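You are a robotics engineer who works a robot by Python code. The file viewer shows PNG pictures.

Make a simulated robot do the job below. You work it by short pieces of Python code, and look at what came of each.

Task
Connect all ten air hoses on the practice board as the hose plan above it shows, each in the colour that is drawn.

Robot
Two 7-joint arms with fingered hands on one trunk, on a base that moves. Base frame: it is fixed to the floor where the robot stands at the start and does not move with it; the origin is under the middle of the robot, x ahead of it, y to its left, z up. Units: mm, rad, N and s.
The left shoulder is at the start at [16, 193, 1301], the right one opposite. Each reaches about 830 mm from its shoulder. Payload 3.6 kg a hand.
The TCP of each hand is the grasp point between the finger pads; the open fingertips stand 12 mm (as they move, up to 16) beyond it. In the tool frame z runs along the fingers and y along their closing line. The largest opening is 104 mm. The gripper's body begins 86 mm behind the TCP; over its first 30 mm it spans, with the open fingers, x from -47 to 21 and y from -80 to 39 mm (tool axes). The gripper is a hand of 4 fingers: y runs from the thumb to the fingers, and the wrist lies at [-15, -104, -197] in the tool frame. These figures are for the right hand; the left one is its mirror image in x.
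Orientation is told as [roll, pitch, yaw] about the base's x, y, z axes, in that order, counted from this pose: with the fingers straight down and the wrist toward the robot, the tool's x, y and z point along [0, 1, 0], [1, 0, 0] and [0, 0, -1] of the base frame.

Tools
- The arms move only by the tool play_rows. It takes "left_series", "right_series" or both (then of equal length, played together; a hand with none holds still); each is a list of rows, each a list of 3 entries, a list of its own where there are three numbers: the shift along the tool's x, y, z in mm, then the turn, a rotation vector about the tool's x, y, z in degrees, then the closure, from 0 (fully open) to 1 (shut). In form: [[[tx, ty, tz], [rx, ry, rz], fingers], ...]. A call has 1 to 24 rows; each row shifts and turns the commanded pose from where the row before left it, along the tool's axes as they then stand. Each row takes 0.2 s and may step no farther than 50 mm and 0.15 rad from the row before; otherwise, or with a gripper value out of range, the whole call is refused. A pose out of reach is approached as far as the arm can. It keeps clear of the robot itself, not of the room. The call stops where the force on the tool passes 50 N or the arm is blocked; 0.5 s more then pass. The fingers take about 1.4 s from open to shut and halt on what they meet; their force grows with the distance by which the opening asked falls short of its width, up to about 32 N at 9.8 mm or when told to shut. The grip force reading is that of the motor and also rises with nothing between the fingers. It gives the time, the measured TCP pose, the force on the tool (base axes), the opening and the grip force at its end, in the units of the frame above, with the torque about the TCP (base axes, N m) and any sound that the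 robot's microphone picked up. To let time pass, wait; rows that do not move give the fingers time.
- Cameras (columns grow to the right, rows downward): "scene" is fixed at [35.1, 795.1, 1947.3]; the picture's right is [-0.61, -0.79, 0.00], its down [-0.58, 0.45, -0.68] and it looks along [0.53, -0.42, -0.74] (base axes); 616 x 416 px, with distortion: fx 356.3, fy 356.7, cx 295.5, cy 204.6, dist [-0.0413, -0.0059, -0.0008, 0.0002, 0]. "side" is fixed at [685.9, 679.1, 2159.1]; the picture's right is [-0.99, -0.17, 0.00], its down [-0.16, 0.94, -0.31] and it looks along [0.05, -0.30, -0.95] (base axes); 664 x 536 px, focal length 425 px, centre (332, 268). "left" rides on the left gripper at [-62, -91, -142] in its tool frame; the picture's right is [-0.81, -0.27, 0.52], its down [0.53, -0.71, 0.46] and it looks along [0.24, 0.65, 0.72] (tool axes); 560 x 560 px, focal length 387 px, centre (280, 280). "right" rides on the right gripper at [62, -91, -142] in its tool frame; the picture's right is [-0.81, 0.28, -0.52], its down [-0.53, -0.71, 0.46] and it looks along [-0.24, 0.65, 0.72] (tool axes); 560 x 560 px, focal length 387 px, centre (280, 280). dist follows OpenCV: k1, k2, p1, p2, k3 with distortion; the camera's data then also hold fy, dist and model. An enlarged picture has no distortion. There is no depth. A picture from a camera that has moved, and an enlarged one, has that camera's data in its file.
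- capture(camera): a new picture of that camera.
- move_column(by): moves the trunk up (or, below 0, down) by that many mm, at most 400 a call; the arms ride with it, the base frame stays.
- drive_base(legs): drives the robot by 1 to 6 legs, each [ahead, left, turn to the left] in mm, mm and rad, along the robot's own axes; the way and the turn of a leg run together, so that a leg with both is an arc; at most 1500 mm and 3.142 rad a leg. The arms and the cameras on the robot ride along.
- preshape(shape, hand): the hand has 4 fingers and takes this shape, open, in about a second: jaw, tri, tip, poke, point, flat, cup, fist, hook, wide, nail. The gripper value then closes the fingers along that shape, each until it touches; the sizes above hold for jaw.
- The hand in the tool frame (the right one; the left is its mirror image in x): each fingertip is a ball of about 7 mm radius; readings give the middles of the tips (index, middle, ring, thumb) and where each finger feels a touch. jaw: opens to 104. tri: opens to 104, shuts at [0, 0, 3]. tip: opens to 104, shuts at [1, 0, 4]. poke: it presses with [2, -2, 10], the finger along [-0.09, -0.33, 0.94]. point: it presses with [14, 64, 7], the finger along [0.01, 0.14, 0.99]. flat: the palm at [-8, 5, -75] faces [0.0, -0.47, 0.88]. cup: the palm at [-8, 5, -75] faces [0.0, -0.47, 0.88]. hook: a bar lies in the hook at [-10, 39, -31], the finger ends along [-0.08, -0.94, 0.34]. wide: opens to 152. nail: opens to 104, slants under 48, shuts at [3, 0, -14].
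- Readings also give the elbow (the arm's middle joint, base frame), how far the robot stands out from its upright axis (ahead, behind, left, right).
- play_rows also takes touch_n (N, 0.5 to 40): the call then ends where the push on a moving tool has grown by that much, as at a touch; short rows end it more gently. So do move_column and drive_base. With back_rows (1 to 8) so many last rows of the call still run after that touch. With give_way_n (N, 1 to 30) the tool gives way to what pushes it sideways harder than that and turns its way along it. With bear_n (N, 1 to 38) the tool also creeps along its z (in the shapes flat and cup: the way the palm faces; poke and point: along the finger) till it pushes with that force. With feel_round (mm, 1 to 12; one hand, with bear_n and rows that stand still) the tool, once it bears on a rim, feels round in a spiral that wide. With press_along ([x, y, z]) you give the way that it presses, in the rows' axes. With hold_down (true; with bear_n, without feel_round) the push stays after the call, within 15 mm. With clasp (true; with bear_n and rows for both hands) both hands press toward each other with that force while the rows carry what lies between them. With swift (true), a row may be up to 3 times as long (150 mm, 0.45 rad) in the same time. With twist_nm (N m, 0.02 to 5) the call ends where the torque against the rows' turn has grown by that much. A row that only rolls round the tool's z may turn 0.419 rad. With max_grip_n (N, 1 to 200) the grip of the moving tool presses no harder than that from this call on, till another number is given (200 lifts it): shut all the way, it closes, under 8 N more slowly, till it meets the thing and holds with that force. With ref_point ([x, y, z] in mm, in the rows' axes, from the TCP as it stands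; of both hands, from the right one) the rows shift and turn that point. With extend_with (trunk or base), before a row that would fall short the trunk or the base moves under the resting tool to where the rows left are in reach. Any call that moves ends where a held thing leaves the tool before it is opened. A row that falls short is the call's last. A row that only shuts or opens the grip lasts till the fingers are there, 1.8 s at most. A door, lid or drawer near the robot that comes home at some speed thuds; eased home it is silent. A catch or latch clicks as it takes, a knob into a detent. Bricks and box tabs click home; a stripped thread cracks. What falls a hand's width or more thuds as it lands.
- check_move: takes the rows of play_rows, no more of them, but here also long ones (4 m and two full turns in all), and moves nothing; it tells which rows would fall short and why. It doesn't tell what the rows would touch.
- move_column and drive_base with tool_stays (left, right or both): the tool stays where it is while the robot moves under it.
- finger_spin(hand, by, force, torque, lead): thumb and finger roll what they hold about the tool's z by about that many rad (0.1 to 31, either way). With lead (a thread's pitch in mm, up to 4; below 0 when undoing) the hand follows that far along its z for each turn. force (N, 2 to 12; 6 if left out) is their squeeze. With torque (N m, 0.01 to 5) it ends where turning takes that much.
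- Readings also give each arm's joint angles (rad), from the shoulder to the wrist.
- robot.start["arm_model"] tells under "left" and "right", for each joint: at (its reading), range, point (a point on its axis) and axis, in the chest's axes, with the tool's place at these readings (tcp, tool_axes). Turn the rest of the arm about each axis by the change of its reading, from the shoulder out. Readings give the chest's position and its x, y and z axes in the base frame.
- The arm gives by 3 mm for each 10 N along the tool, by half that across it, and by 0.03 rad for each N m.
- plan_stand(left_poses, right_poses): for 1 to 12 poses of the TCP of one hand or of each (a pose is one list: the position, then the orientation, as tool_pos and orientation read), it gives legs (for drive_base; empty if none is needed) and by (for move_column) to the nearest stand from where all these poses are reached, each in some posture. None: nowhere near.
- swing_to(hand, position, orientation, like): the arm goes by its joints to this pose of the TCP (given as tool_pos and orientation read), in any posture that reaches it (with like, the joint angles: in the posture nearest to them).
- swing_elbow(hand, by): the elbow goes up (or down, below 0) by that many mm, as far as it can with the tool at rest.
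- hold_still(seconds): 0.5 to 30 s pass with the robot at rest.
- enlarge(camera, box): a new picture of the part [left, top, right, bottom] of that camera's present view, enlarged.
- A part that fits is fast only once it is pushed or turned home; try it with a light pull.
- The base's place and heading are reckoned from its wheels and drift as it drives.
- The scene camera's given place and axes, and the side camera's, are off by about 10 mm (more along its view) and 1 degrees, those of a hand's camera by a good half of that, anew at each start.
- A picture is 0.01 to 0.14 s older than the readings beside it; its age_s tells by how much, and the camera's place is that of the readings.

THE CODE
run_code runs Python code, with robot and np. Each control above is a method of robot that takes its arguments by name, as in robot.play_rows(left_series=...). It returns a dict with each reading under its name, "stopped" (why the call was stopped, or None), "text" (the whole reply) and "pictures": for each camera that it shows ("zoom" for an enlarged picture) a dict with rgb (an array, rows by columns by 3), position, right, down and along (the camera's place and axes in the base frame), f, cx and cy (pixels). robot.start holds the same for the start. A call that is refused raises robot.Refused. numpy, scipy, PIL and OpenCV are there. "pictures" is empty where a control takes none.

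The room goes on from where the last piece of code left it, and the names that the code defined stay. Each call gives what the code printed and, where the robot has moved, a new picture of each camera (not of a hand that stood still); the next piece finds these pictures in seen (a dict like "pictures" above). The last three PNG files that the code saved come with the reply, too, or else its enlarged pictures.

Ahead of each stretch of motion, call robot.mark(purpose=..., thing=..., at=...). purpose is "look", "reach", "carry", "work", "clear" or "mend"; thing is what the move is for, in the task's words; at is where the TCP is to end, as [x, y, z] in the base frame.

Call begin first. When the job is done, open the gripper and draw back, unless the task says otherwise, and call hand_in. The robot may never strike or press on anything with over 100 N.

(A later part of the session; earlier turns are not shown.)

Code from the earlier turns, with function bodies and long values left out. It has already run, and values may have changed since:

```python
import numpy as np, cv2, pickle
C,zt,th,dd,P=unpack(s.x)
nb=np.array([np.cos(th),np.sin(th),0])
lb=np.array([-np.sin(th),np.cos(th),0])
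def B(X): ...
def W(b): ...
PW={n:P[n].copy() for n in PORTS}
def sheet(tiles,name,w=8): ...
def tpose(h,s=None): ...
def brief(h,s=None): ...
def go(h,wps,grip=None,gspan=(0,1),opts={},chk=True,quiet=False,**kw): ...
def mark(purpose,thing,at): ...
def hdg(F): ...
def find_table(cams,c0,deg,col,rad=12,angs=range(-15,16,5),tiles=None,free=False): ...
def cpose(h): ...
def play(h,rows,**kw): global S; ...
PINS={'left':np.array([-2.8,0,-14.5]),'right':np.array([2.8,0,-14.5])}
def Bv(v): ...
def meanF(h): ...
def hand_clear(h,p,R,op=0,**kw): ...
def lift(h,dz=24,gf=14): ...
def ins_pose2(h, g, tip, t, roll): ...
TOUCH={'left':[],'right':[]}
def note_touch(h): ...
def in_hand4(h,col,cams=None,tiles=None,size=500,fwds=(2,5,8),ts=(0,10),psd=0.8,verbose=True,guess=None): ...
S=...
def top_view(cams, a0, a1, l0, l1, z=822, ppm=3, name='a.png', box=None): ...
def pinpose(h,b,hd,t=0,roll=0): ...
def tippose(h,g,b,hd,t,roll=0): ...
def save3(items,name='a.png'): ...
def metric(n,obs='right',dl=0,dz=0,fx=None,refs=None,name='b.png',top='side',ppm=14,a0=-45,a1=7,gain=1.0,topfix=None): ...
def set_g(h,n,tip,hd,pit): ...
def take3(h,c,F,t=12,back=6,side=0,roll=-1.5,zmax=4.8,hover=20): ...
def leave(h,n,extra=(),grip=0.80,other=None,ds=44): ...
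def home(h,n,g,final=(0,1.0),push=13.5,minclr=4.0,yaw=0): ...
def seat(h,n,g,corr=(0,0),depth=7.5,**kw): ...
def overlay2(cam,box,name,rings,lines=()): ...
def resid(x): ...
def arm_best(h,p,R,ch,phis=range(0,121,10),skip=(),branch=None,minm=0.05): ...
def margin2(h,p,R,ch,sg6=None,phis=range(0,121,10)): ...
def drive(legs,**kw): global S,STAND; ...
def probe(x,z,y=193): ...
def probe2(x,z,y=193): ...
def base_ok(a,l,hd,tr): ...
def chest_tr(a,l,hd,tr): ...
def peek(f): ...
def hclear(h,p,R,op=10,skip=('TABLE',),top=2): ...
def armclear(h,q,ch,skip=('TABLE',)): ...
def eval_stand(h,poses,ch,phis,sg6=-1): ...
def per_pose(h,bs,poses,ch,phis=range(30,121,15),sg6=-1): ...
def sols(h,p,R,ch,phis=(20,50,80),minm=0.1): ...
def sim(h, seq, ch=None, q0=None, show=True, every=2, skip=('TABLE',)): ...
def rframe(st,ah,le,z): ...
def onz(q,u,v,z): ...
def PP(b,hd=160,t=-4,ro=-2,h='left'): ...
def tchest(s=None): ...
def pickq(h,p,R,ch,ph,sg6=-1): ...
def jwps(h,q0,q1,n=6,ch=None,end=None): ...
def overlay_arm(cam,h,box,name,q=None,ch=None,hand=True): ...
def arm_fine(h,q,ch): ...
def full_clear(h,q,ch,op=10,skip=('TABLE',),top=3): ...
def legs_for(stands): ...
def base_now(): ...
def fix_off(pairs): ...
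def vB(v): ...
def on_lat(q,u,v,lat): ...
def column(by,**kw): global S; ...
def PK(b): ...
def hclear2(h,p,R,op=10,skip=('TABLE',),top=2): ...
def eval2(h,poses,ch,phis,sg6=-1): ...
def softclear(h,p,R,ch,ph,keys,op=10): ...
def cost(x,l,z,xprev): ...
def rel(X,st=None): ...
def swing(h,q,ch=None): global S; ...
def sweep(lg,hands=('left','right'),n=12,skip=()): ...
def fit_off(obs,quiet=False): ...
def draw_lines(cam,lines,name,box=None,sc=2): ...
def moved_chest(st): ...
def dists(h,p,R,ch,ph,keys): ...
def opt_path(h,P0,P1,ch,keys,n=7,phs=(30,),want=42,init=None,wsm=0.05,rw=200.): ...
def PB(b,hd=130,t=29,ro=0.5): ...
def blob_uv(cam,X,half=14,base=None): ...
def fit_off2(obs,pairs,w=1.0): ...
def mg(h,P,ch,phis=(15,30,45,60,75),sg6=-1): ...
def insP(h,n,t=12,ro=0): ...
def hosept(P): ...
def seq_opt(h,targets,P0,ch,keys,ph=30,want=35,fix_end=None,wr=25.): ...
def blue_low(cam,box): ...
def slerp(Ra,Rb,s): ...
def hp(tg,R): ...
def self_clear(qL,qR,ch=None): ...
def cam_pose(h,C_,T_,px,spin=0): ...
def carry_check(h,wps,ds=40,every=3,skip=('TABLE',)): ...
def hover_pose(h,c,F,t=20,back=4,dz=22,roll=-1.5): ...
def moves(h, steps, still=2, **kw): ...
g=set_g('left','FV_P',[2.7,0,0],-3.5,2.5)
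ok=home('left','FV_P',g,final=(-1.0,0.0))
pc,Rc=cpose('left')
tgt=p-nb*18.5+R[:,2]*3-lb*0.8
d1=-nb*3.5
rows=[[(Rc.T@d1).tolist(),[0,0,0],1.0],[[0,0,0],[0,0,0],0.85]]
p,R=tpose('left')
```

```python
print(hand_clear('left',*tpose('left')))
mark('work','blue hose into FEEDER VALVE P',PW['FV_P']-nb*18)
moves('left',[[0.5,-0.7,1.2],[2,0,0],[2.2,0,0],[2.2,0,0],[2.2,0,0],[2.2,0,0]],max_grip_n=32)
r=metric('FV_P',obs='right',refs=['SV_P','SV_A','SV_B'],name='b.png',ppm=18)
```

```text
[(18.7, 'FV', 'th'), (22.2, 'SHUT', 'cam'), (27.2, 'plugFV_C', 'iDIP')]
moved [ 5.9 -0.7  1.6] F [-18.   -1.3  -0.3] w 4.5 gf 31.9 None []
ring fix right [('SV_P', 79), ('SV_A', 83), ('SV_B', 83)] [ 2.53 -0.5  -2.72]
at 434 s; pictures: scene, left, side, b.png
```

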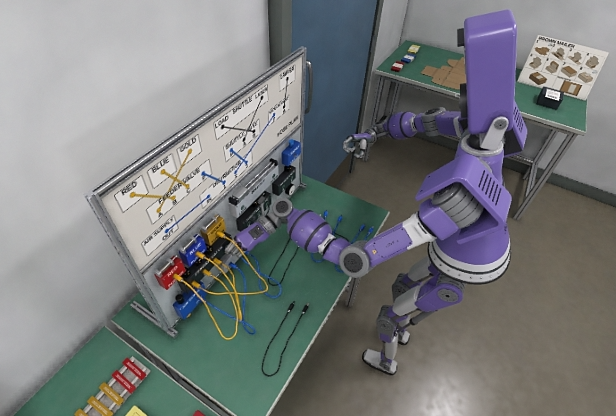

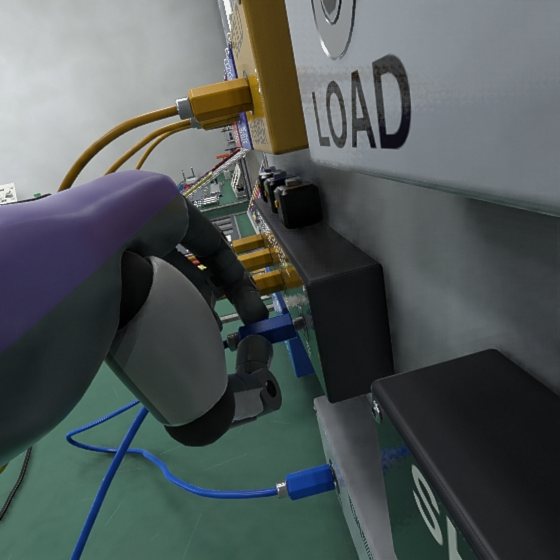

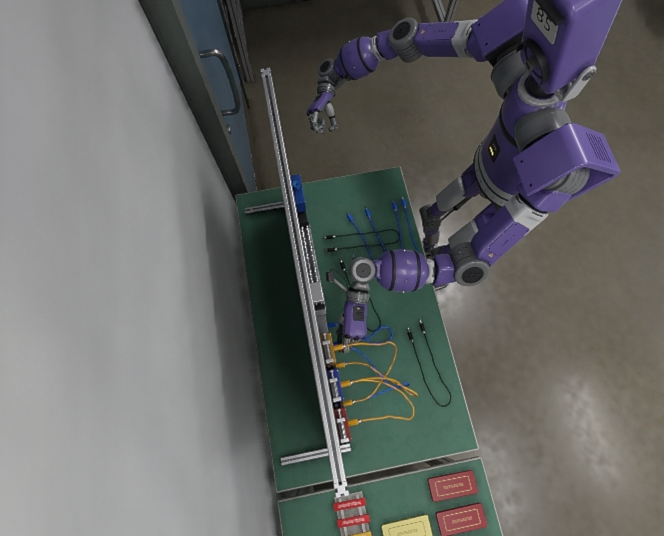

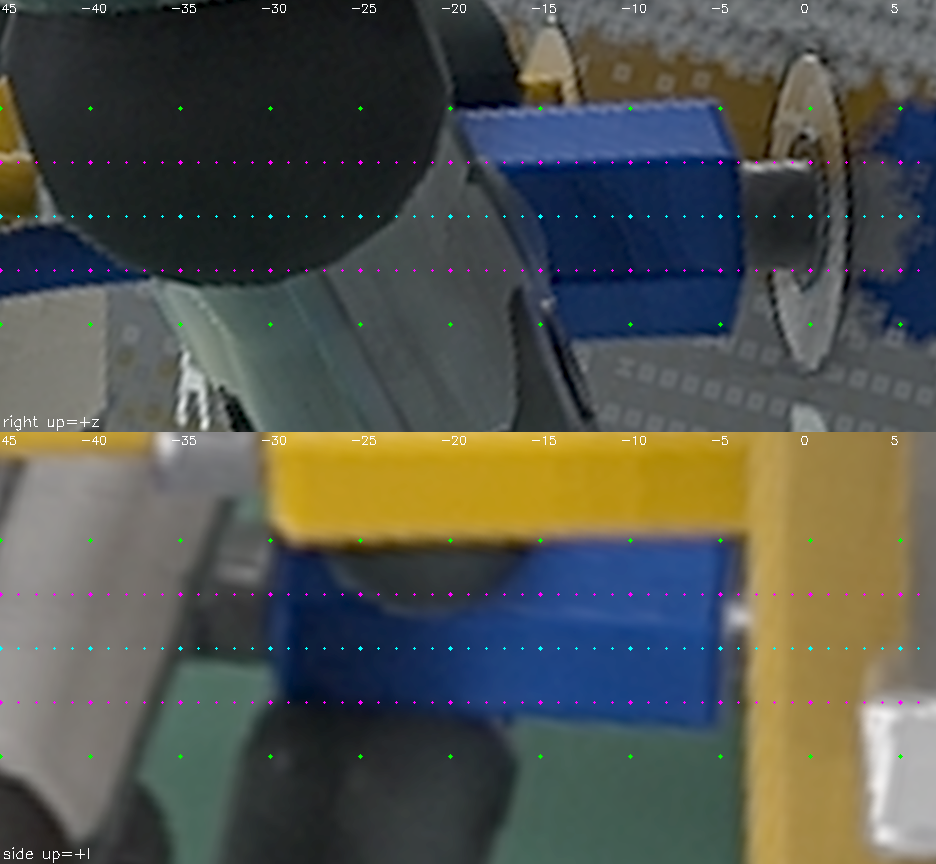

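```python
import inspect
metric('FV_P',obs='right',refs=['SV_P','SV_A'],name='b.png',ppm=18)
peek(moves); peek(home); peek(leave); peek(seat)
```

```text
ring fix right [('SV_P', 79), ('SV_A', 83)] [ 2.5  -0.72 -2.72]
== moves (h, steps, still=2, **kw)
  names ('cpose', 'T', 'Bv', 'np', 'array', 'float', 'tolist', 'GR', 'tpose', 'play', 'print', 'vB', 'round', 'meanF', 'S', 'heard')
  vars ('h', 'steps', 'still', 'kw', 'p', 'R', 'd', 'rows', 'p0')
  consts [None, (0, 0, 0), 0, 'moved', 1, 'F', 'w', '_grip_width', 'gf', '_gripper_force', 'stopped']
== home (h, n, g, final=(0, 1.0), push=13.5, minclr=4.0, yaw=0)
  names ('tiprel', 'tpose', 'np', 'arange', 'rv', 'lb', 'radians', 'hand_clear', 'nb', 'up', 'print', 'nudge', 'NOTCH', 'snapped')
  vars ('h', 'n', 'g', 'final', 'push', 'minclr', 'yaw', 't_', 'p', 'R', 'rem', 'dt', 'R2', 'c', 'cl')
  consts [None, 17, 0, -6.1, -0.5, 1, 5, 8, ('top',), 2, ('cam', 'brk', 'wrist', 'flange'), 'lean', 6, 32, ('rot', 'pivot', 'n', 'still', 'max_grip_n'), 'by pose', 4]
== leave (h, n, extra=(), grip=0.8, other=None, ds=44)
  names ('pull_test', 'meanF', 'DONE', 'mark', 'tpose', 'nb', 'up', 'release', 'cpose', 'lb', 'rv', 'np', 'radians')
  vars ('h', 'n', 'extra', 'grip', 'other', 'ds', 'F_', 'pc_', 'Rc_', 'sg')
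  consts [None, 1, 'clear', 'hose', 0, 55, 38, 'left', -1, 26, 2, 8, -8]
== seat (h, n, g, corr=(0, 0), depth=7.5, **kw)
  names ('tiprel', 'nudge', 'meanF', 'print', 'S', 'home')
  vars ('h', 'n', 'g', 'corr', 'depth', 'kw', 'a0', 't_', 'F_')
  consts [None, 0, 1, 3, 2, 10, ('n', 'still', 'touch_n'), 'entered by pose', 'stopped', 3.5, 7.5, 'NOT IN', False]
at 434 s; pictures: b.png
```

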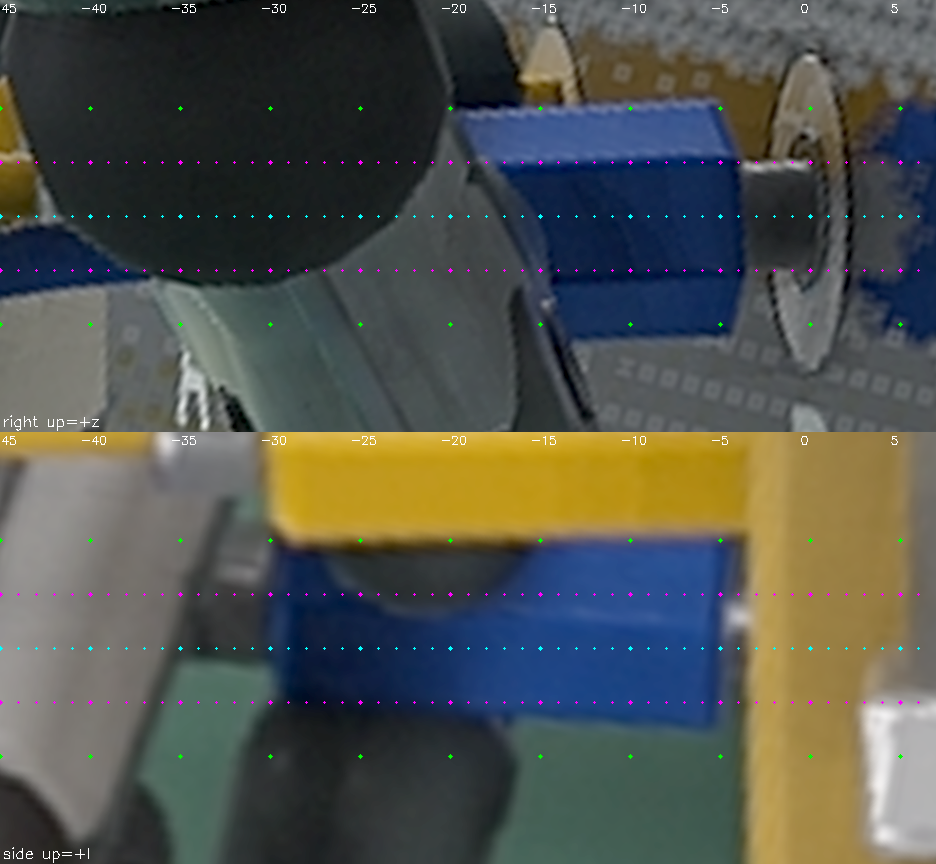

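```python
mark('work','blue hose plug into FV_P',tpose('left')[0]+nb*6)
moves('left',[[1.5,-0.5,0.3],[2,-0.5,0.2],[2,0,0]],still=2,max_grip_n=32)
print(S['text'][-400:])
metric('FV_P',obs='right',refs=['SV_P','SV_A'],name='b.png',ppm=18)
```

```text
moved [ 5.5 -0.7  0. ] F [-18.3  -2.4  -0.1] w 4.5 gf 32.1 None ['heard: snap']
, 1.787]
right_elbow: [593.7, -404.2, 1145.5]
left joints allow a turn about the tool's z of: [2.094, -1.396]
trunk travel left (down, up): [-520.0, 16.0]
robot x, y, heading: [268.3, -106.2, 0.375]
stands out: [591.0, 260.0, 471.0, 535.0]
chest position: [263.8, -106.8, 1301.9]
chest axes: [[0.9149, 0.3582, -0.1865], [-0.3645, 0.9312, 0.0002], [0.1737, 0.0678, 0.9825]]
heard: snap
stops so far: 1
ring fix right [('SV_P', 75), ('SV_A', 82)] [ 2.53 -0.75 -2.71]
at 435 s; pictures: scene, left, side, b.png
```

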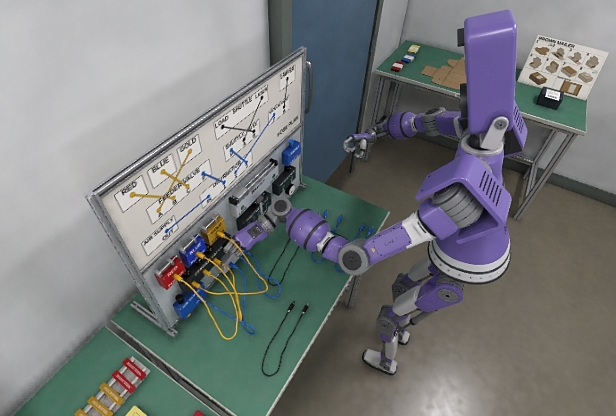

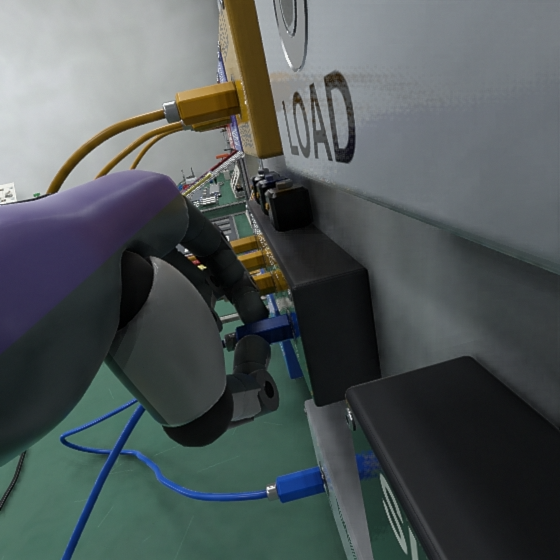

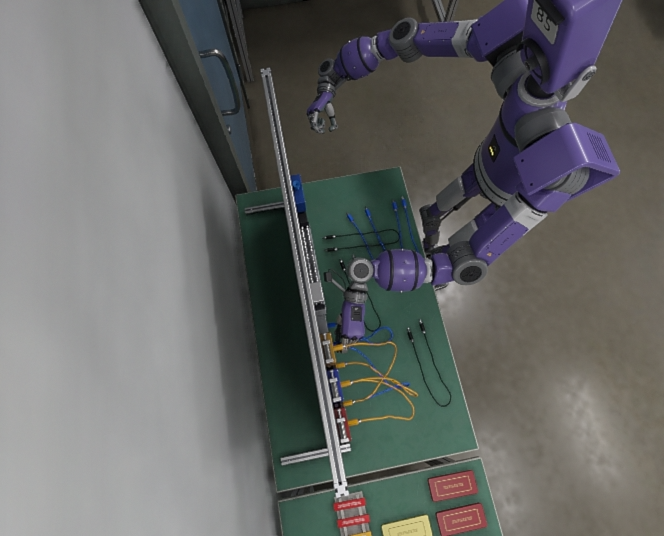

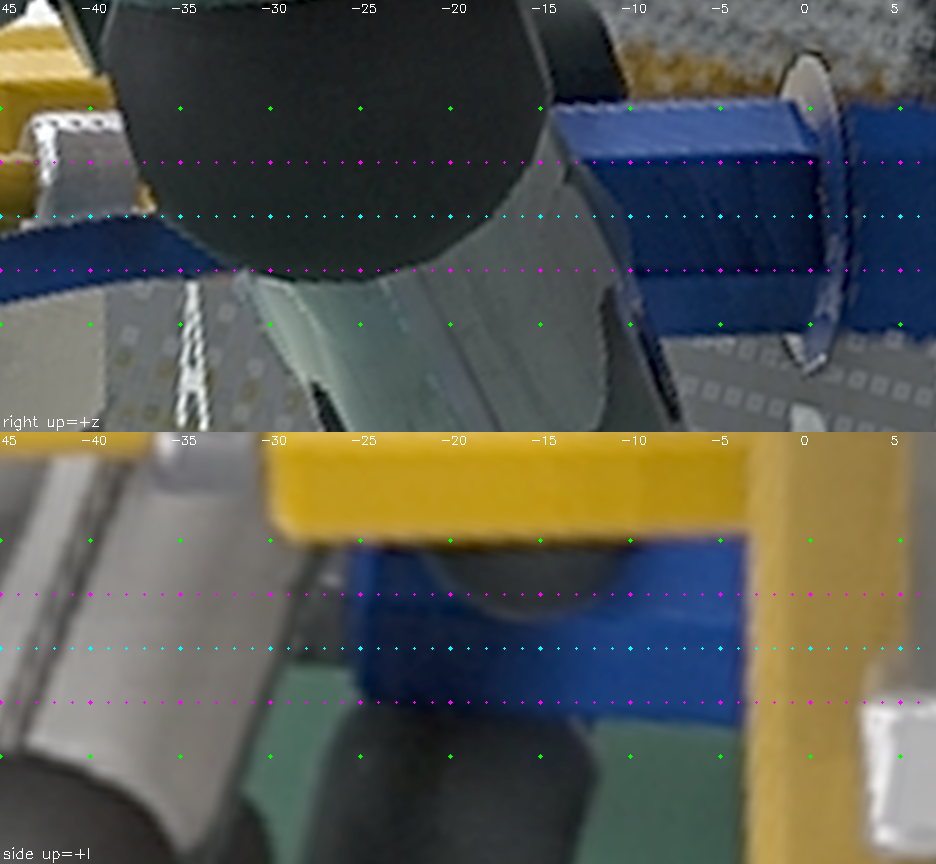

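```python
wp_leave=leave('left','FV_P')
print([ (B(p).round(0)) for p,R in wp_leave] if isinstance(wp_leave[0],tuple) else wp_leave)
top_view(['side'],-400,20,-330,330,z=823,ppm=1.6,name='a.png')
```

```text
moved [-1.5   1.12 -1.1 ] F [ 5.37  0.05 -1.6 ] gf 32.2 w 3.1 tips [-3.2, 8.3, -13.5] [0.0, -11.0, -15.1]  []
[array([-42., 247., 974.]), array([ -71.,  239., 1010.])]
at 437 s; pictures: scene, left, side, a.png
```

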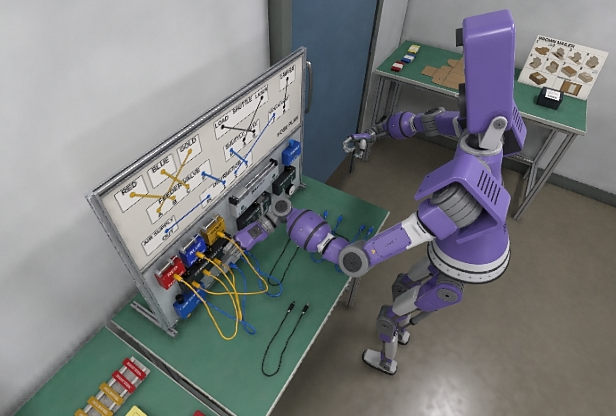

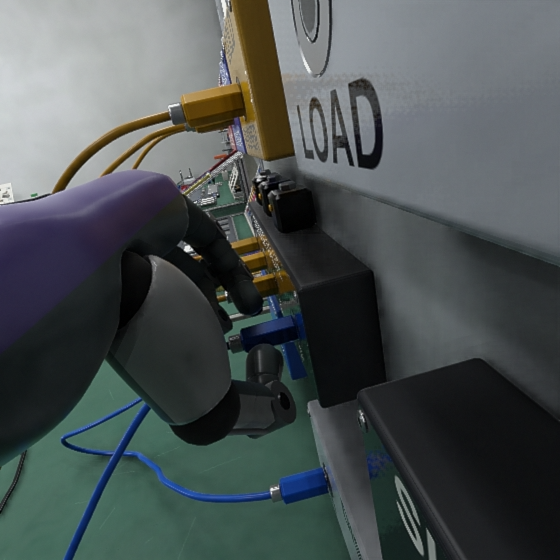

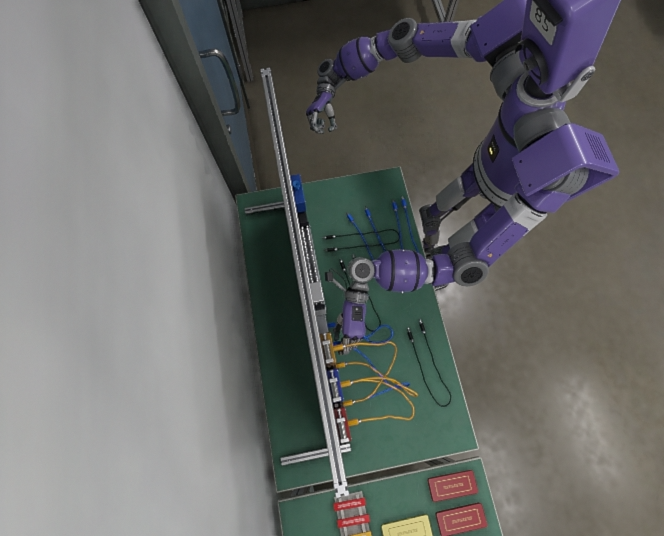

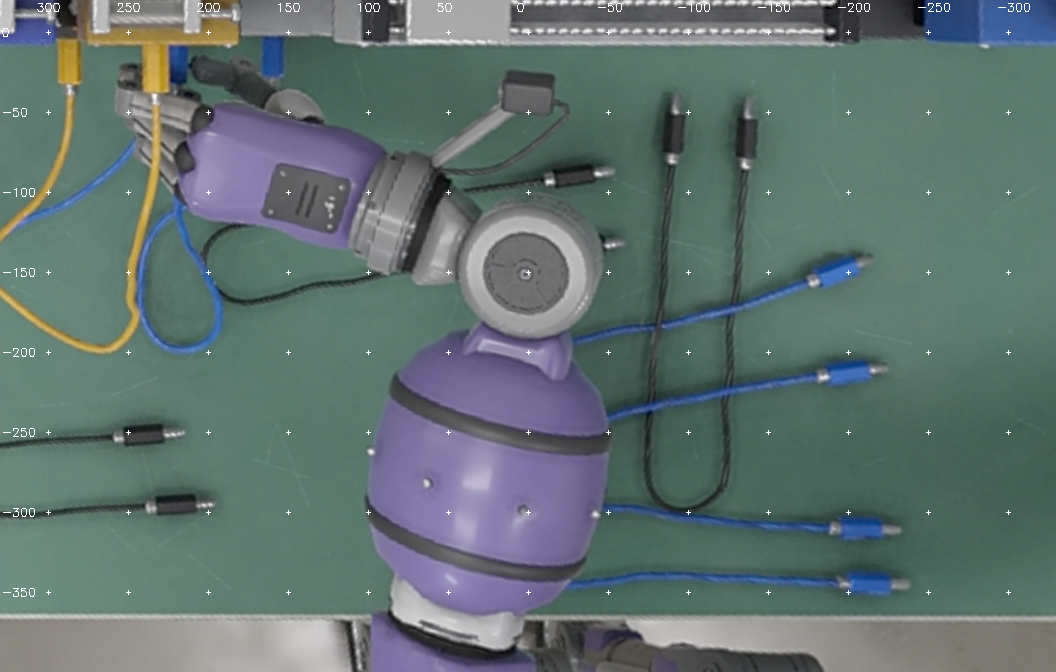

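```python
from PIL import Image
r=robot.enlarge(camera='scene',box=[95,50,315,260])
im=r['pictures']['zoom']; print(im['rgb'].shape)
import cv2
# rectify onto plan plane
def rect(pic,a,l0,l1,z0_,z1_,ppm):
    ls=np.arange(l1,l0,-1/ppm); zs=np.arange(z1_,z0_,-1/ppm)
    L,Zz=np.meshgrid(ls,zs)
    P=np.array([W([a,l,0]) for l in ls])
    X=np.repeat(P[None],len(zs),0); X[...,2]=Zz
    d=X-np.array(pic['position'])
    x=d@np.array(pic['right']); y=d@np.array(pic['down']); z=d@np.array(pic['along'])
    u=(pic['f']*x/z+pic['cx']).astype(np.float32); v=(pic['f']*y/z+pic['cy']).astype(np.float32)
    return cv2.remap(pic['rgb'],u,v,cv2.INTER_CUBIC)
Image.fromarray(rect(im,40,-400,560,1120,1480,1.3)).save('c.png')
top_view(['side'],-380,-20,-260,60,z=823,ppm=3,name='a.png')
```

```text
(417, 616, 3)
at 437 s; pictures: c.png, a.png
```

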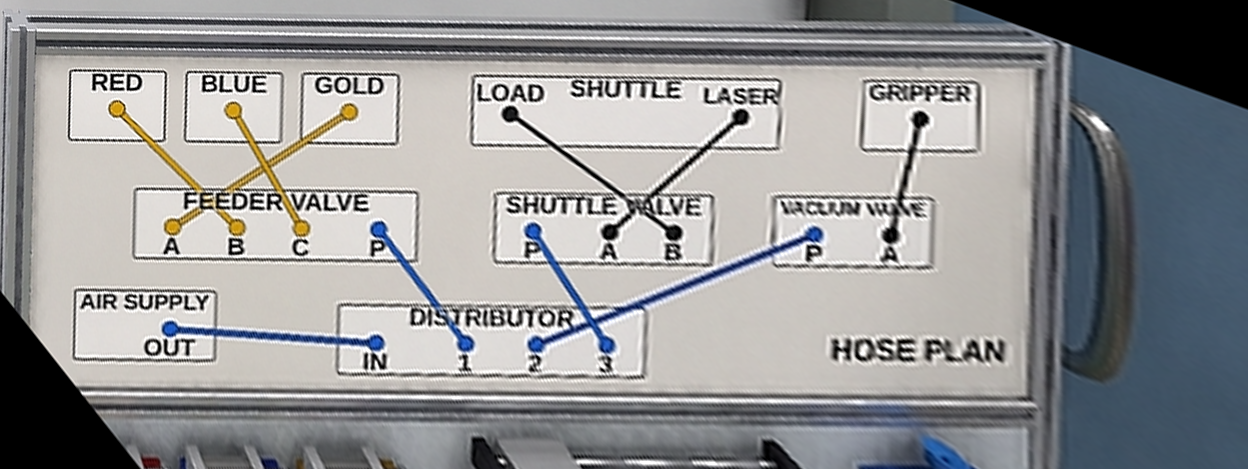

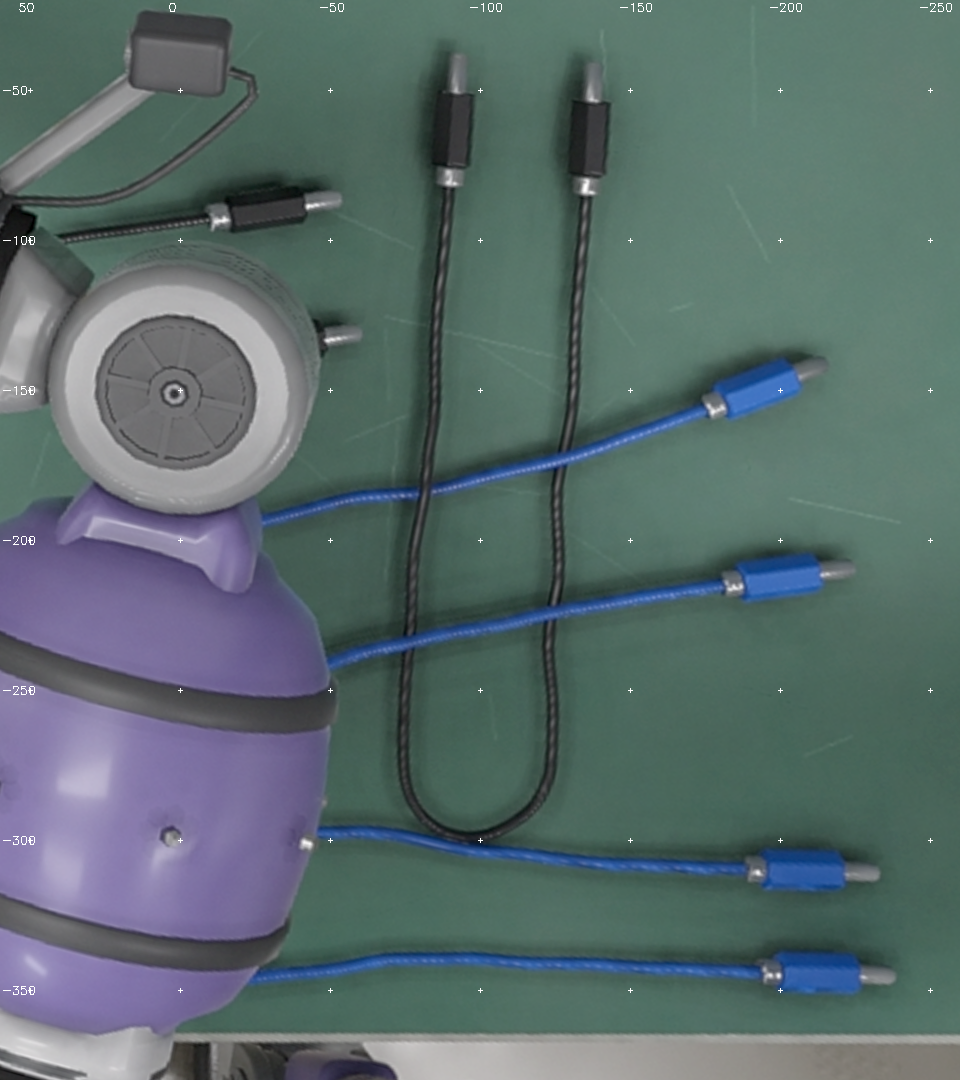

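```python
tiles=[]
cS,FS=find_table(['side'],W([-212,-200,zt]),-82,'B',rad=5,angs=range(-6,7,3),tiles=tiles)
print(B(cS).round(1),hdg(FS))
sheet(tiles,'a.png',4)
wps=list(wp_leave)+[pinpose('left',[-125,140,1005],-15,22,-15),pinpose('left',[-185,-70,950],-55,16,-5),hover_pose('left',cS,FS,t=12,back=6)]
print([B(p).round(0) for p,R in wps])
print(carry_check('left',wps))
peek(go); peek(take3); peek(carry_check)
```

```text
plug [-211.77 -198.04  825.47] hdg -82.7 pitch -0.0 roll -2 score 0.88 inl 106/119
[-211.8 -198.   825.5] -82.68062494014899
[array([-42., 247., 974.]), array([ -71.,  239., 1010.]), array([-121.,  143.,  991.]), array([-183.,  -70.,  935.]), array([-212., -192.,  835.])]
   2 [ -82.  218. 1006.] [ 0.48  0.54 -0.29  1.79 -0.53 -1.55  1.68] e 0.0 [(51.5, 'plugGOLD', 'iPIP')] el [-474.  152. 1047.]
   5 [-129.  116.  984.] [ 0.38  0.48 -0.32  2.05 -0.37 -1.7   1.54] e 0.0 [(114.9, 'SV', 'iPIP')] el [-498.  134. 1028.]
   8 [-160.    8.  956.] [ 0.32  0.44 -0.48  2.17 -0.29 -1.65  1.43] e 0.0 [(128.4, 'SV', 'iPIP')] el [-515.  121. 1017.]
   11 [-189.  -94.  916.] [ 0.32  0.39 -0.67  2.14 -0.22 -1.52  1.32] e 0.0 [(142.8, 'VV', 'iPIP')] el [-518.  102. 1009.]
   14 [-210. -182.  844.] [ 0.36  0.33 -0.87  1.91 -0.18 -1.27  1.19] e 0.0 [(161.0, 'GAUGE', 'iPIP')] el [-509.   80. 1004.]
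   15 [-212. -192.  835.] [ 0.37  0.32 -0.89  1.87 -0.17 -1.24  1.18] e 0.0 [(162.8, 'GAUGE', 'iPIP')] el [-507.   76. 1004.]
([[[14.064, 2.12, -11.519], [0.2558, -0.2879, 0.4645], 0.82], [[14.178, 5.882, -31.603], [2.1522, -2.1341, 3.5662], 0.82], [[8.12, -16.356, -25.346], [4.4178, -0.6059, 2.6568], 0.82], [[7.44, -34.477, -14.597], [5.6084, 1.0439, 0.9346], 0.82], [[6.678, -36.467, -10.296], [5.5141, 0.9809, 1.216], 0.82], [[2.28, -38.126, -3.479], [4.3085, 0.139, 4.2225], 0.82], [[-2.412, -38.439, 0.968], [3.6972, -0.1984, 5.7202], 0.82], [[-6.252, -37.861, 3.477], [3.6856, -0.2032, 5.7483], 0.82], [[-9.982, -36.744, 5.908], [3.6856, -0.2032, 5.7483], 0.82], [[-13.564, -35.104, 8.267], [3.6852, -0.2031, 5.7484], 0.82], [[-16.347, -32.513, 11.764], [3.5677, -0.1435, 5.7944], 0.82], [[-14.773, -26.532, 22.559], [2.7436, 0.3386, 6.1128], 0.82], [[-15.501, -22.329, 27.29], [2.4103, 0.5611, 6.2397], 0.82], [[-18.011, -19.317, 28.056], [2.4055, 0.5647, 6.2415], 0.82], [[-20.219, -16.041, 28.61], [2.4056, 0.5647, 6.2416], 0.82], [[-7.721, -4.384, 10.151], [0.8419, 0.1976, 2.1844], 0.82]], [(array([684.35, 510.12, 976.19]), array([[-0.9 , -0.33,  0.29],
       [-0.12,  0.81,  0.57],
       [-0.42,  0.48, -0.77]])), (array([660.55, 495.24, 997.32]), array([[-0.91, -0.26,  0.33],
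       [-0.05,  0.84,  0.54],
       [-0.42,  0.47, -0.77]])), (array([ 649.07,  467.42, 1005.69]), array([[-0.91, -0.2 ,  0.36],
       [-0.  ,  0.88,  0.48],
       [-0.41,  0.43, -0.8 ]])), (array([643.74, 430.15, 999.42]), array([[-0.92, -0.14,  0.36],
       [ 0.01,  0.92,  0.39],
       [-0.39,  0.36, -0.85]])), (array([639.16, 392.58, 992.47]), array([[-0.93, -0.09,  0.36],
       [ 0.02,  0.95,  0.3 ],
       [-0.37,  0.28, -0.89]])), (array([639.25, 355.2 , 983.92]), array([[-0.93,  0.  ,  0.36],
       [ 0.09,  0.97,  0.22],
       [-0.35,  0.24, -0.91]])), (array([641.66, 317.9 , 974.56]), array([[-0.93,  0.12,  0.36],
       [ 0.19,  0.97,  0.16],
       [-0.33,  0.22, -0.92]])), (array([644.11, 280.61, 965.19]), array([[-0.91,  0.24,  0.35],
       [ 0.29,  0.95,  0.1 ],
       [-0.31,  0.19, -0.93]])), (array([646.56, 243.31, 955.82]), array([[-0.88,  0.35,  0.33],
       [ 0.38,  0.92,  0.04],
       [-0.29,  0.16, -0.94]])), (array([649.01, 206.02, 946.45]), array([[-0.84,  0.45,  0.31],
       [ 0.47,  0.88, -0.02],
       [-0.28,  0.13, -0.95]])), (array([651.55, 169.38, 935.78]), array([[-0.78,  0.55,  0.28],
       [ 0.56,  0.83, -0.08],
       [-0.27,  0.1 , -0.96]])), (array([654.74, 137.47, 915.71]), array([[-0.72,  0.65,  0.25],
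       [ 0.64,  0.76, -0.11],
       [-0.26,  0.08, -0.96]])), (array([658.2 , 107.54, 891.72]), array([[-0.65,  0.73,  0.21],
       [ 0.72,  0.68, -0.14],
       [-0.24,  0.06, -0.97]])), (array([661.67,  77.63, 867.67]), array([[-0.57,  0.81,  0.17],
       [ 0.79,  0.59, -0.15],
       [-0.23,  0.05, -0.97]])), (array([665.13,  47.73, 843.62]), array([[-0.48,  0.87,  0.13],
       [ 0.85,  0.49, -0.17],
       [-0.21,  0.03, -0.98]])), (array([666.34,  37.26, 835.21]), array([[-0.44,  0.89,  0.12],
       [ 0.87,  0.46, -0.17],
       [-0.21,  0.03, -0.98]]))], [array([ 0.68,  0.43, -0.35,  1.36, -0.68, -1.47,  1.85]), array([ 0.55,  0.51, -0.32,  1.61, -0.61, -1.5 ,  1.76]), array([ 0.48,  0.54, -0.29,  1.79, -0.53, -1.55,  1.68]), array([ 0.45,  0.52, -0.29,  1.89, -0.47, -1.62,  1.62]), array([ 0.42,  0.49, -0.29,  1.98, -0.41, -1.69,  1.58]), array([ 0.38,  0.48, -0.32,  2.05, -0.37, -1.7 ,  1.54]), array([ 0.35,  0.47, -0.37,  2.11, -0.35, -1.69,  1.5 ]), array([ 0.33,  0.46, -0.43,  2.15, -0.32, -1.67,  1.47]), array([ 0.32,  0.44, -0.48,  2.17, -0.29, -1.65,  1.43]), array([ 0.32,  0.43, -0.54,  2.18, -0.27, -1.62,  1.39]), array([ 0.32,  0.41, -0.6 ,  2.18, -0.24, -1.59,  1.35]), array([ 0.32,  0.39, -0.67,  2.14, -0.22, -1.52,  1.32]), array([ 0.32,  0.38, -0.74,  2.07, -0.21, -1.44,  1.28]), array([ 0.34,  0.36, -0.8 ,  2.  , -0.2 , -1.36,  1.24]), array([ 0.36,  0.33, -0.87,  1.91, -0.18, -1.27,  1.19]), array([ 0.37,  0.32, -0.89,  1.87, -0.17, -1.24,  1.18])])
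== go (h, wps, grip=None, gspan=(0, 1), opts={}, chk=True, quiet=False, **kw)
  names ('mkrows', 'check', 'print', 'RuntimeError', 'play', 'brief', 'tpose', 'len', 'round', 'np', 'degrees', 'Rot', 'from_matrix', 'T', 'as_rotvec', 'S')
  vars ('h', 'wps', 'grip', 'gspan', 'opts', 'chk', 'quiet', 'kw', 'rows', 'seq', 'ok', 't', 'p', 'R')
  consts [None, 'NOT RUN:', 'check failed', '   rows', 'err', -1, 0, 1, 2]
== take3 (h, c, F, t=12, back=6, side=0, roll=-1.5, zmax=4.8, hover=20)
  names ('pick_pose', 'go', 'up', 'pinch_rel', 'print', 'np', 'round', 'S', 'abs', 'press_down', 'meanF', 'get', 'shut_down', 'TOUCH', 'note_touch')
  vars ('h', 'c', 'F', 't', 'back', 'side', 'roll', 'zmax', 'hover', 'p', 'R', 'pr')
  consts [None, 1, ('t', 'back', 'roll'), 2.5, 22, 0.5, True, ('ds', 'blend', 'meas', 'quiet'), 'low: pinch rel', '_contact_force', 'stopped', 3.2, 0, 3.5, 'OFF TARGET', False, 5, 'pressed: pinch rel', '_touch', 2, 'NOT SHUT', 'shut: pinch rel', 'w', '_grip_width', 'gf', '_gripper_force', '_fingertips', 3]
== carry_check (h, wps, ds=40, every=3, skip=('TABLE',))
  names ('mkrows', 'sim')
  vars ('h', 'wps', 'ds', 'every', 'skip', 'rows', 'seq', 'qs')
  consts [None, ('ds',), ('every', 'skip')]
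at 437 s; pictures: a.png
```

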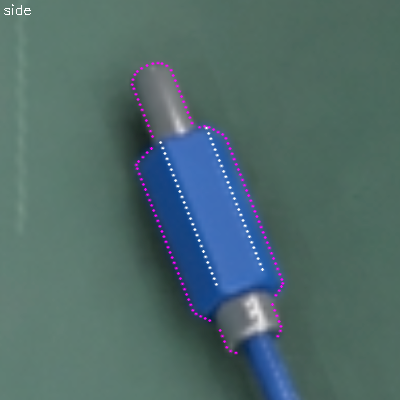

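```python
mark('reach','blue hose (DISTRIBUTOR 2 to VACUUM VALVE P), first plug',cS)
go('left',wps,grip=0.77,ds=42)
tiles=[]
cL,FL=find_table(['left'],cS,hdg(FS),'B',rad=5,angs=range(-6,7,3),tiles=tiles)
print(B(cL).round(1),hdg(FL),(cL-cS).round(1))
sheet(tiles,'a.png',4)
```

```text
left t 440.9 tcp [-212.61 -192.44  833.  ] F(a,l,z) [-0.09  0.04 -0.7 ] w 24.1 gf 0.1 tips [-3.2, 19.9, -14.2] [-2.0, -20.3, -15.2] q [ 0.38  0.33 -0.91  1.87 -0.16 -1.25  1.19] el [-505.   77. 1005.] stopped: None
   | left joints allow a turn about the tool's z of: [1.222, -0.873] | stops so far: 1
   rows 15 err [-0.4 -0.3 -2.2] [ 0.12  0.2  -0.13]
plug [-212.21 -198.04  825.46] hdg -82.7 pitch 0.0 roll 3 score 0.66 inl 88/129
[-212.2 -198.   825.5] -82.6840402297601 [-0.4 -0.2 -0. ]
at 441 s; pictures: scene, left, side, a.png
```

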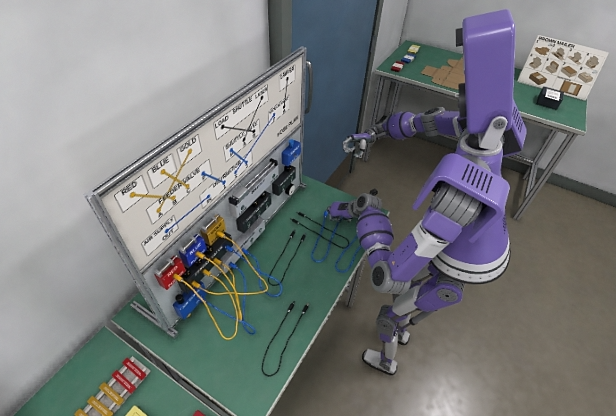

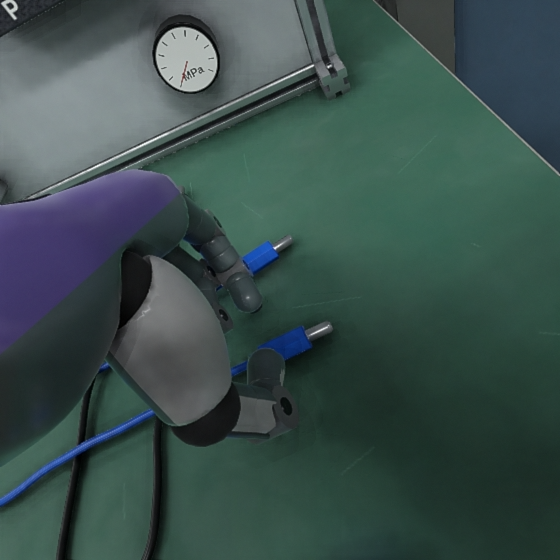

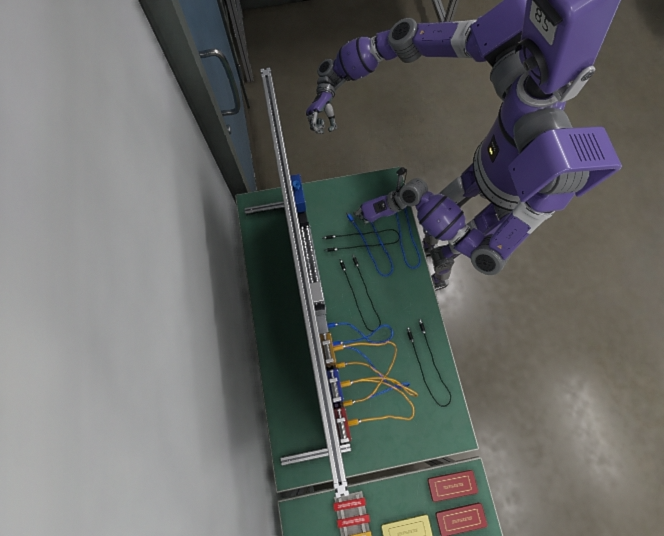

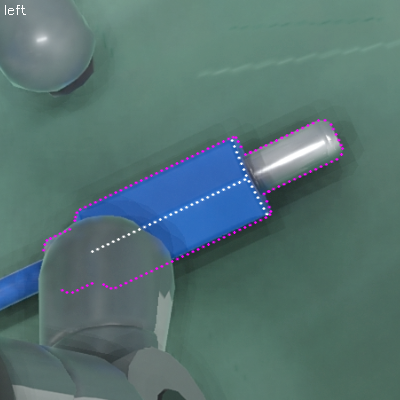

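```python
ok=take3('left',cL,FL,t=15,back=6,side=0,roll=-1.5,hover=14)
print(ok)
if ok is not False:
    mark('carry','blue hose plug to DISTRIBUTOR 2',PW['D2']-nb*20)
    lift('left',24,gf=14)
    TOUCH['left']=[];note_touch('left')
    tiles=[]; g=in_hand4('left','B',cams=['left'],tiles=tiles,ts=(10,15,20)); sheet(tiles,'a.png',3)
```

```text
low: pinch rel [-6.6  0.6  5.9] [-0.5, 0.2, 0.0] None
pressed: pinch rel [-6.5  0.5  3.6] [-0.27  0.15  1.82] [None, None, None, [1.6, -21.8, -7.4]]
shut: pinch rel [-6.3  0.3  3.5] w 7.7 gf 4.7 [-4.4, 9.2, -14.2] [-2.3, -13.2, -15.2] [[-2.9, 5.5, -12.4], None, None, [-2.7, -7.3, -12.5]]
True
left t 445.6 tcp [-211.73 -191.82  836.  ] F(a,l,z) [ 0.04 -0.45 -0.2 ] w 4.8 gf 6.2 tips [-3.4, 7.8, -13.3] [-2.3, -13.2, -15.2] q [ 0.36  0.35 -0.88  1.89 -0.13 -1.19  1.2 ] el [-507.   84. 1006.] stopped: None
   | left_touch: [[-2.4, 3.5, -8.7], -, -, [-3.9, -7.6, -9.7]] | left joints allow a turn about the tool's z of: [1.222, -0.873] | stops so far: 1
in hand ['left'] seat [-3.3  -2.05 -9.2 ] c [-7.67 -2.77 -7.83] tip [-32.2   -2.99  -3.01] tilt 11.1 yaw -0.5 | tip world [-211.18 -222.34  847.11] hdg -83.4 pitch 3.8 score 151 inl 128/175
    runners-up [(151, -0.0), (150, -0.0), (150, 0.0), (149, -0.0), (149, -0.0)]
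at 446 s; pictures: scene, left, side, a.png
```

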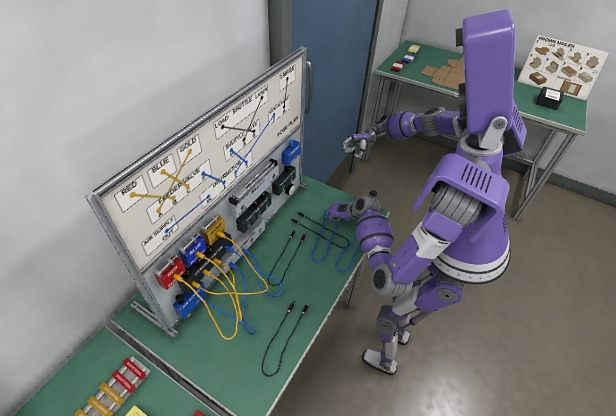

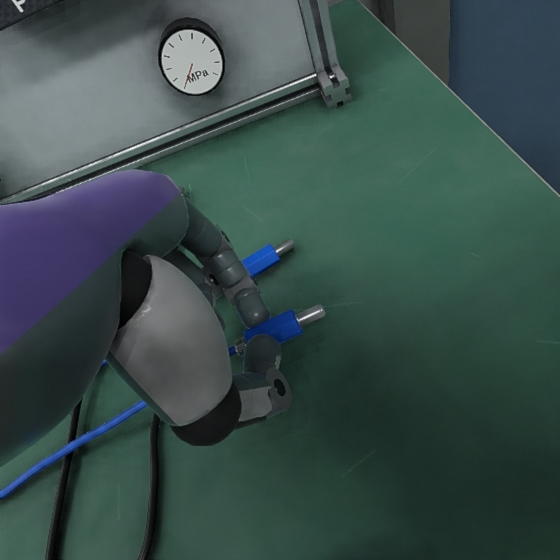

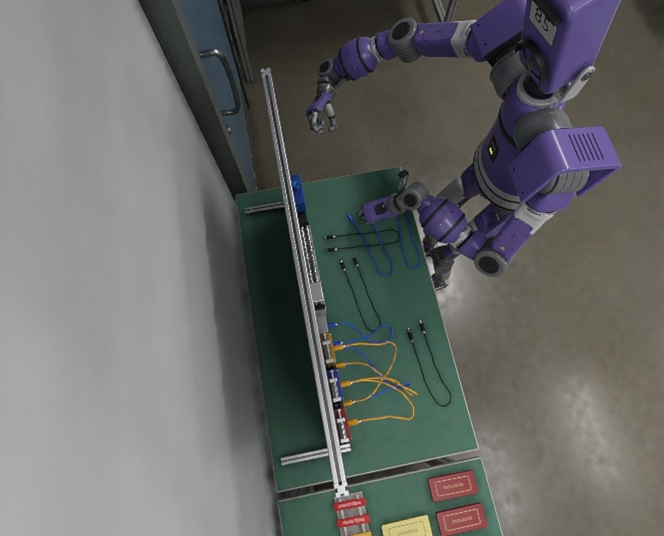

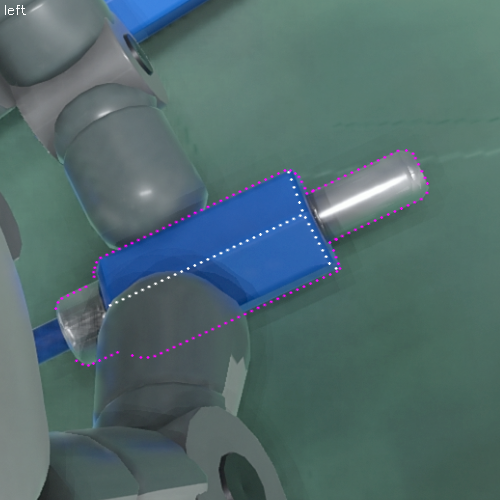

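```python
import io,contextlib
wps=[tippose('left',g,[-203,-212,890],-80,15,-2),tippose('left',g,[-140,-110,925],-65,15,-6),tippose('left',g,[-95,20,915],-28,15,-14),tippose('left',g,[-50,106,890],-4,15,-25),ins_pose2('left',g,PW['D2']-nb*15,15,-25)]
_=carry_check('left',wps,every=2)
print(g if not isinstance(g,dict) else {k:(np.round(v,1) if not isinstance(v,str) else v) for k,v in g.items()})
```

```text
1 [-197. -167.  883.] [ 0.39  0.37 -0.82  2.01 -0.11 -1.34  1.21] e 0.0 [(148.6, 'VV', 'iPIP')] el [-501.   93. 1010.]
   3 [-161. -102.  906.] [ 0.4   0.44 -0.7   2.04 -0.11 -1.39  1.26] e 0.0 [(112.9, 'VV', 'iPIP')] el [-496.  114. 1019.]
   5 [-141.  -50.  912.] [ 0.39  0.43 -0.63  2.01 -0.22 -1.46  1.36] e 0.0 [(99.5, 'SV', 'iPIP')] el [-497.  115. 1019.]
   7 [-130.   -3.  908.] [ 0.39  0.39 -0.58  1.93 -0.37 -1.54  1.49] e 0.0 [(97.3, 'SV', 'iPIP')] el [-496.  104. 1016.]
   9 [-117.   43.  903.] [ 0.42  0.35 -0.54  1.8  -0.5  -1.61  1.61] e 0.0 [(94.8, 'SV', 'iPIP')] el [-485.   91. 1014.]
   11 [-95.  85. 891.] [ 0.52  0.27 -0.53  1.54 -0.64 -1.66  1.75] e 0.0 [(81.9, 'plugD1', 'iDIP')] el [-455.   70. 1019.]
   13 [-58. 119. 875.] [ 0.72  0.16 -0.5   1.09 -0.73 -1.63  1.93] e 0.0 [(34.0, 'SV', 'cam')] el [-400.   36. 1044.]
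   14 [-45. 122. 872.] [ 0.79  0.13 -0.49  0.96 -0.73 -1.6   1.98] e 0.0 [(17.4, 'SV', 'cam')] el [-383.   26. 1056.]
(array([-7.67, -2.77, -7.83]), array([[-0.98,  0.01, -0.19],
       [-0.01,  1.  ,  0.09],
       [ 0.19,  0.09, -0.98]]))
at 446 s; pictures: none, as the robot has not moved
```

```python
def clr_table(n,g,rolls=range(-45,11,5),ts=(8,11,14,17,20,23,26),depth=12):
    for ro in rolls:
        s='roll %3d:'%ro
        for t_ in ts:
            p,R=ins_pose2('left',g,PW[n]+nb*depth,t_,ro)
            c=hand_clear('left',p,R)
            c=c if isinstance(c,list) else [c]
            s+='  t%d %5.1f %s/%s'%(t_,c[0][0],c[0][1][:6],c[0][2][:4])
        print(s)
p,R=ins_pose2('left',g,PW['D2']+nb*12,15,-25)
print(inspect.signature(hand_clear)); print(hand_clear('left',p,R,top=6))
```

```text
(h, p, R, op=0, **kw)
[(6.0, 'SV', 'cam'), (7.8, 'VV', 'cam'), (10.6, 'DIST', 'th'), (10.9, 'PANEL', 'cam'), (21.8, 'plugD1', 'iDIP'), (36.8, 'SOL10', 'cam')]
at 446 s; pictures: none, as the robot has not moved
```

```python
def clr_table(n,g,rolls=range(-45,11,5),ts=(8,11,14,17,20,23,26),depths=(-6,0,5,12)):
    for ro in rolls:
        s='roll %3d:'%ro
        for t_ in ts:
            best=None
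            for d_ in depths:
                p,R=ins_pose2('left',g,PW[n]+nb*d_,t_,ro)
                c=hand_clear('left',p,R,top=1)[0]
                if best is None or c[0]<best[0]: best=c
            s+=' |t%d %5.1f %s/%s'%(t_,best[0],best[1][:5],best[2][:3])
        print(s)
clr_table('D2',g,rolls=range(-40,6,5),ts=(11,14,17,20,23))
```

```text
roll -40: |t11   0.5 PANEL/cam |t14   4.7 VV/cam |t17   5.9 VV/cam |t20  10.8 DIST/th |t23  10.8 DIST/th
roll -35: |t11  -3.7 VV/cam |t14  -3.6 VV/cam |t17  -1.8 VV/cam |t20   5.6 VV/cam |t23  10.8 DIST/th
roll -30: |t11  -0.7 VV/cam |t14  -0.6 VV/cam |t17   0.6 VV/cam |t20   6.8 VV/cam |t23  10.8 DIST/th
roll -25: |t11   0.5 PANEL/cam |t14   6.0 SV/cam |t17   5.9 SV/cam |t20   7.4 SV/cam |t23  10.8 DIST/th
roll -20: |t11  -2.7 SV/cam |t14  -2.8 SV/cam |t17  -2.8 SV/cam |t20   0.5 SV/cam |t23   7.3 SV/cam
roll -15: |t11 -12.6 SV/cam |t14 -12.6 SV/cam |t17  -8.8 SV/cam |t20  -1.1 SV/cam |t23   6.6 SV/cam
roll -10: |t11  -9.3 SV/cam |t14  -9.4 SV/cam |t17  -8.8 SV/cam |t20  -1.2 SV/cam |t23   6.5 SV/cam
roll  -5: |t11 -16.9 SOL10/cam |t14  -9.6 SOL10/cam |t17  -1.8 SOL10/cam |t20   1.3 SV/cam |t23   6.7 plugD/iPI
roll   0: |t11 -13.8 SOL10/cam |t14  -9.7 SOL10/cam |t17  -1.9 SOL10/cam |t20   4.2 plugD/iPI |t23   2.4 plugD/iPI
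roll   5: |t11  -9.7 SOL10/cam |t14  -9.3 SOL10/cam |t17  -3.5 SHUT/cam |t20  -0.2 plugD/iPI |t23  -1.9 plugD/iPI
at 446 s; pictures: none, as the robot has not moved
```

```python
wps=wps[:3]+[tippose('left',g,[-48,106,889],-4,17,-25),ins_pose2('left',g,PW['D2']-nb*12,17,-25)]
mark('carry','blue hose plug to DISTRIBUTOR 2',wps[-1][0])
go('left',wps,ds=38)
metric('D2',obs='right',refs=['D3'],name='b.png',ppm=18)
top_view(['side'],-400,20,-330,330,z=823,ppm=1.4,name='a.png')
```

```text
left t 449.3 tcp [-43.67 124.38 868.3 ] F(a,l,z) [-0.09 -0.5   0.  ] w 3.6 gf 6.2 tips [-8.2, 6.5, -13.3] [-1.1, -13.1, -15.5] q [ 0.77  0.13 -0.48  0.96 -0.74 -1.56  2.  ] el [-385.   28. 1052.] stopped: None
   | left_touch: [[-5.1, 3.1, -9.2], -, -, [-3.4, -8.1, -10.5]] | left joints allow a turn about the tool's z of: [3.84, -0.698] | stops so far: 1
   rows 16 err [-2.4  1.5 -2.8] [-0.36  0.01  0.31]
ring fix right [('D3', 82)] [ 1.33 -0.67 -1.2 ]
at 450 s; pictures: scene, left, side, b.png, a.png
```

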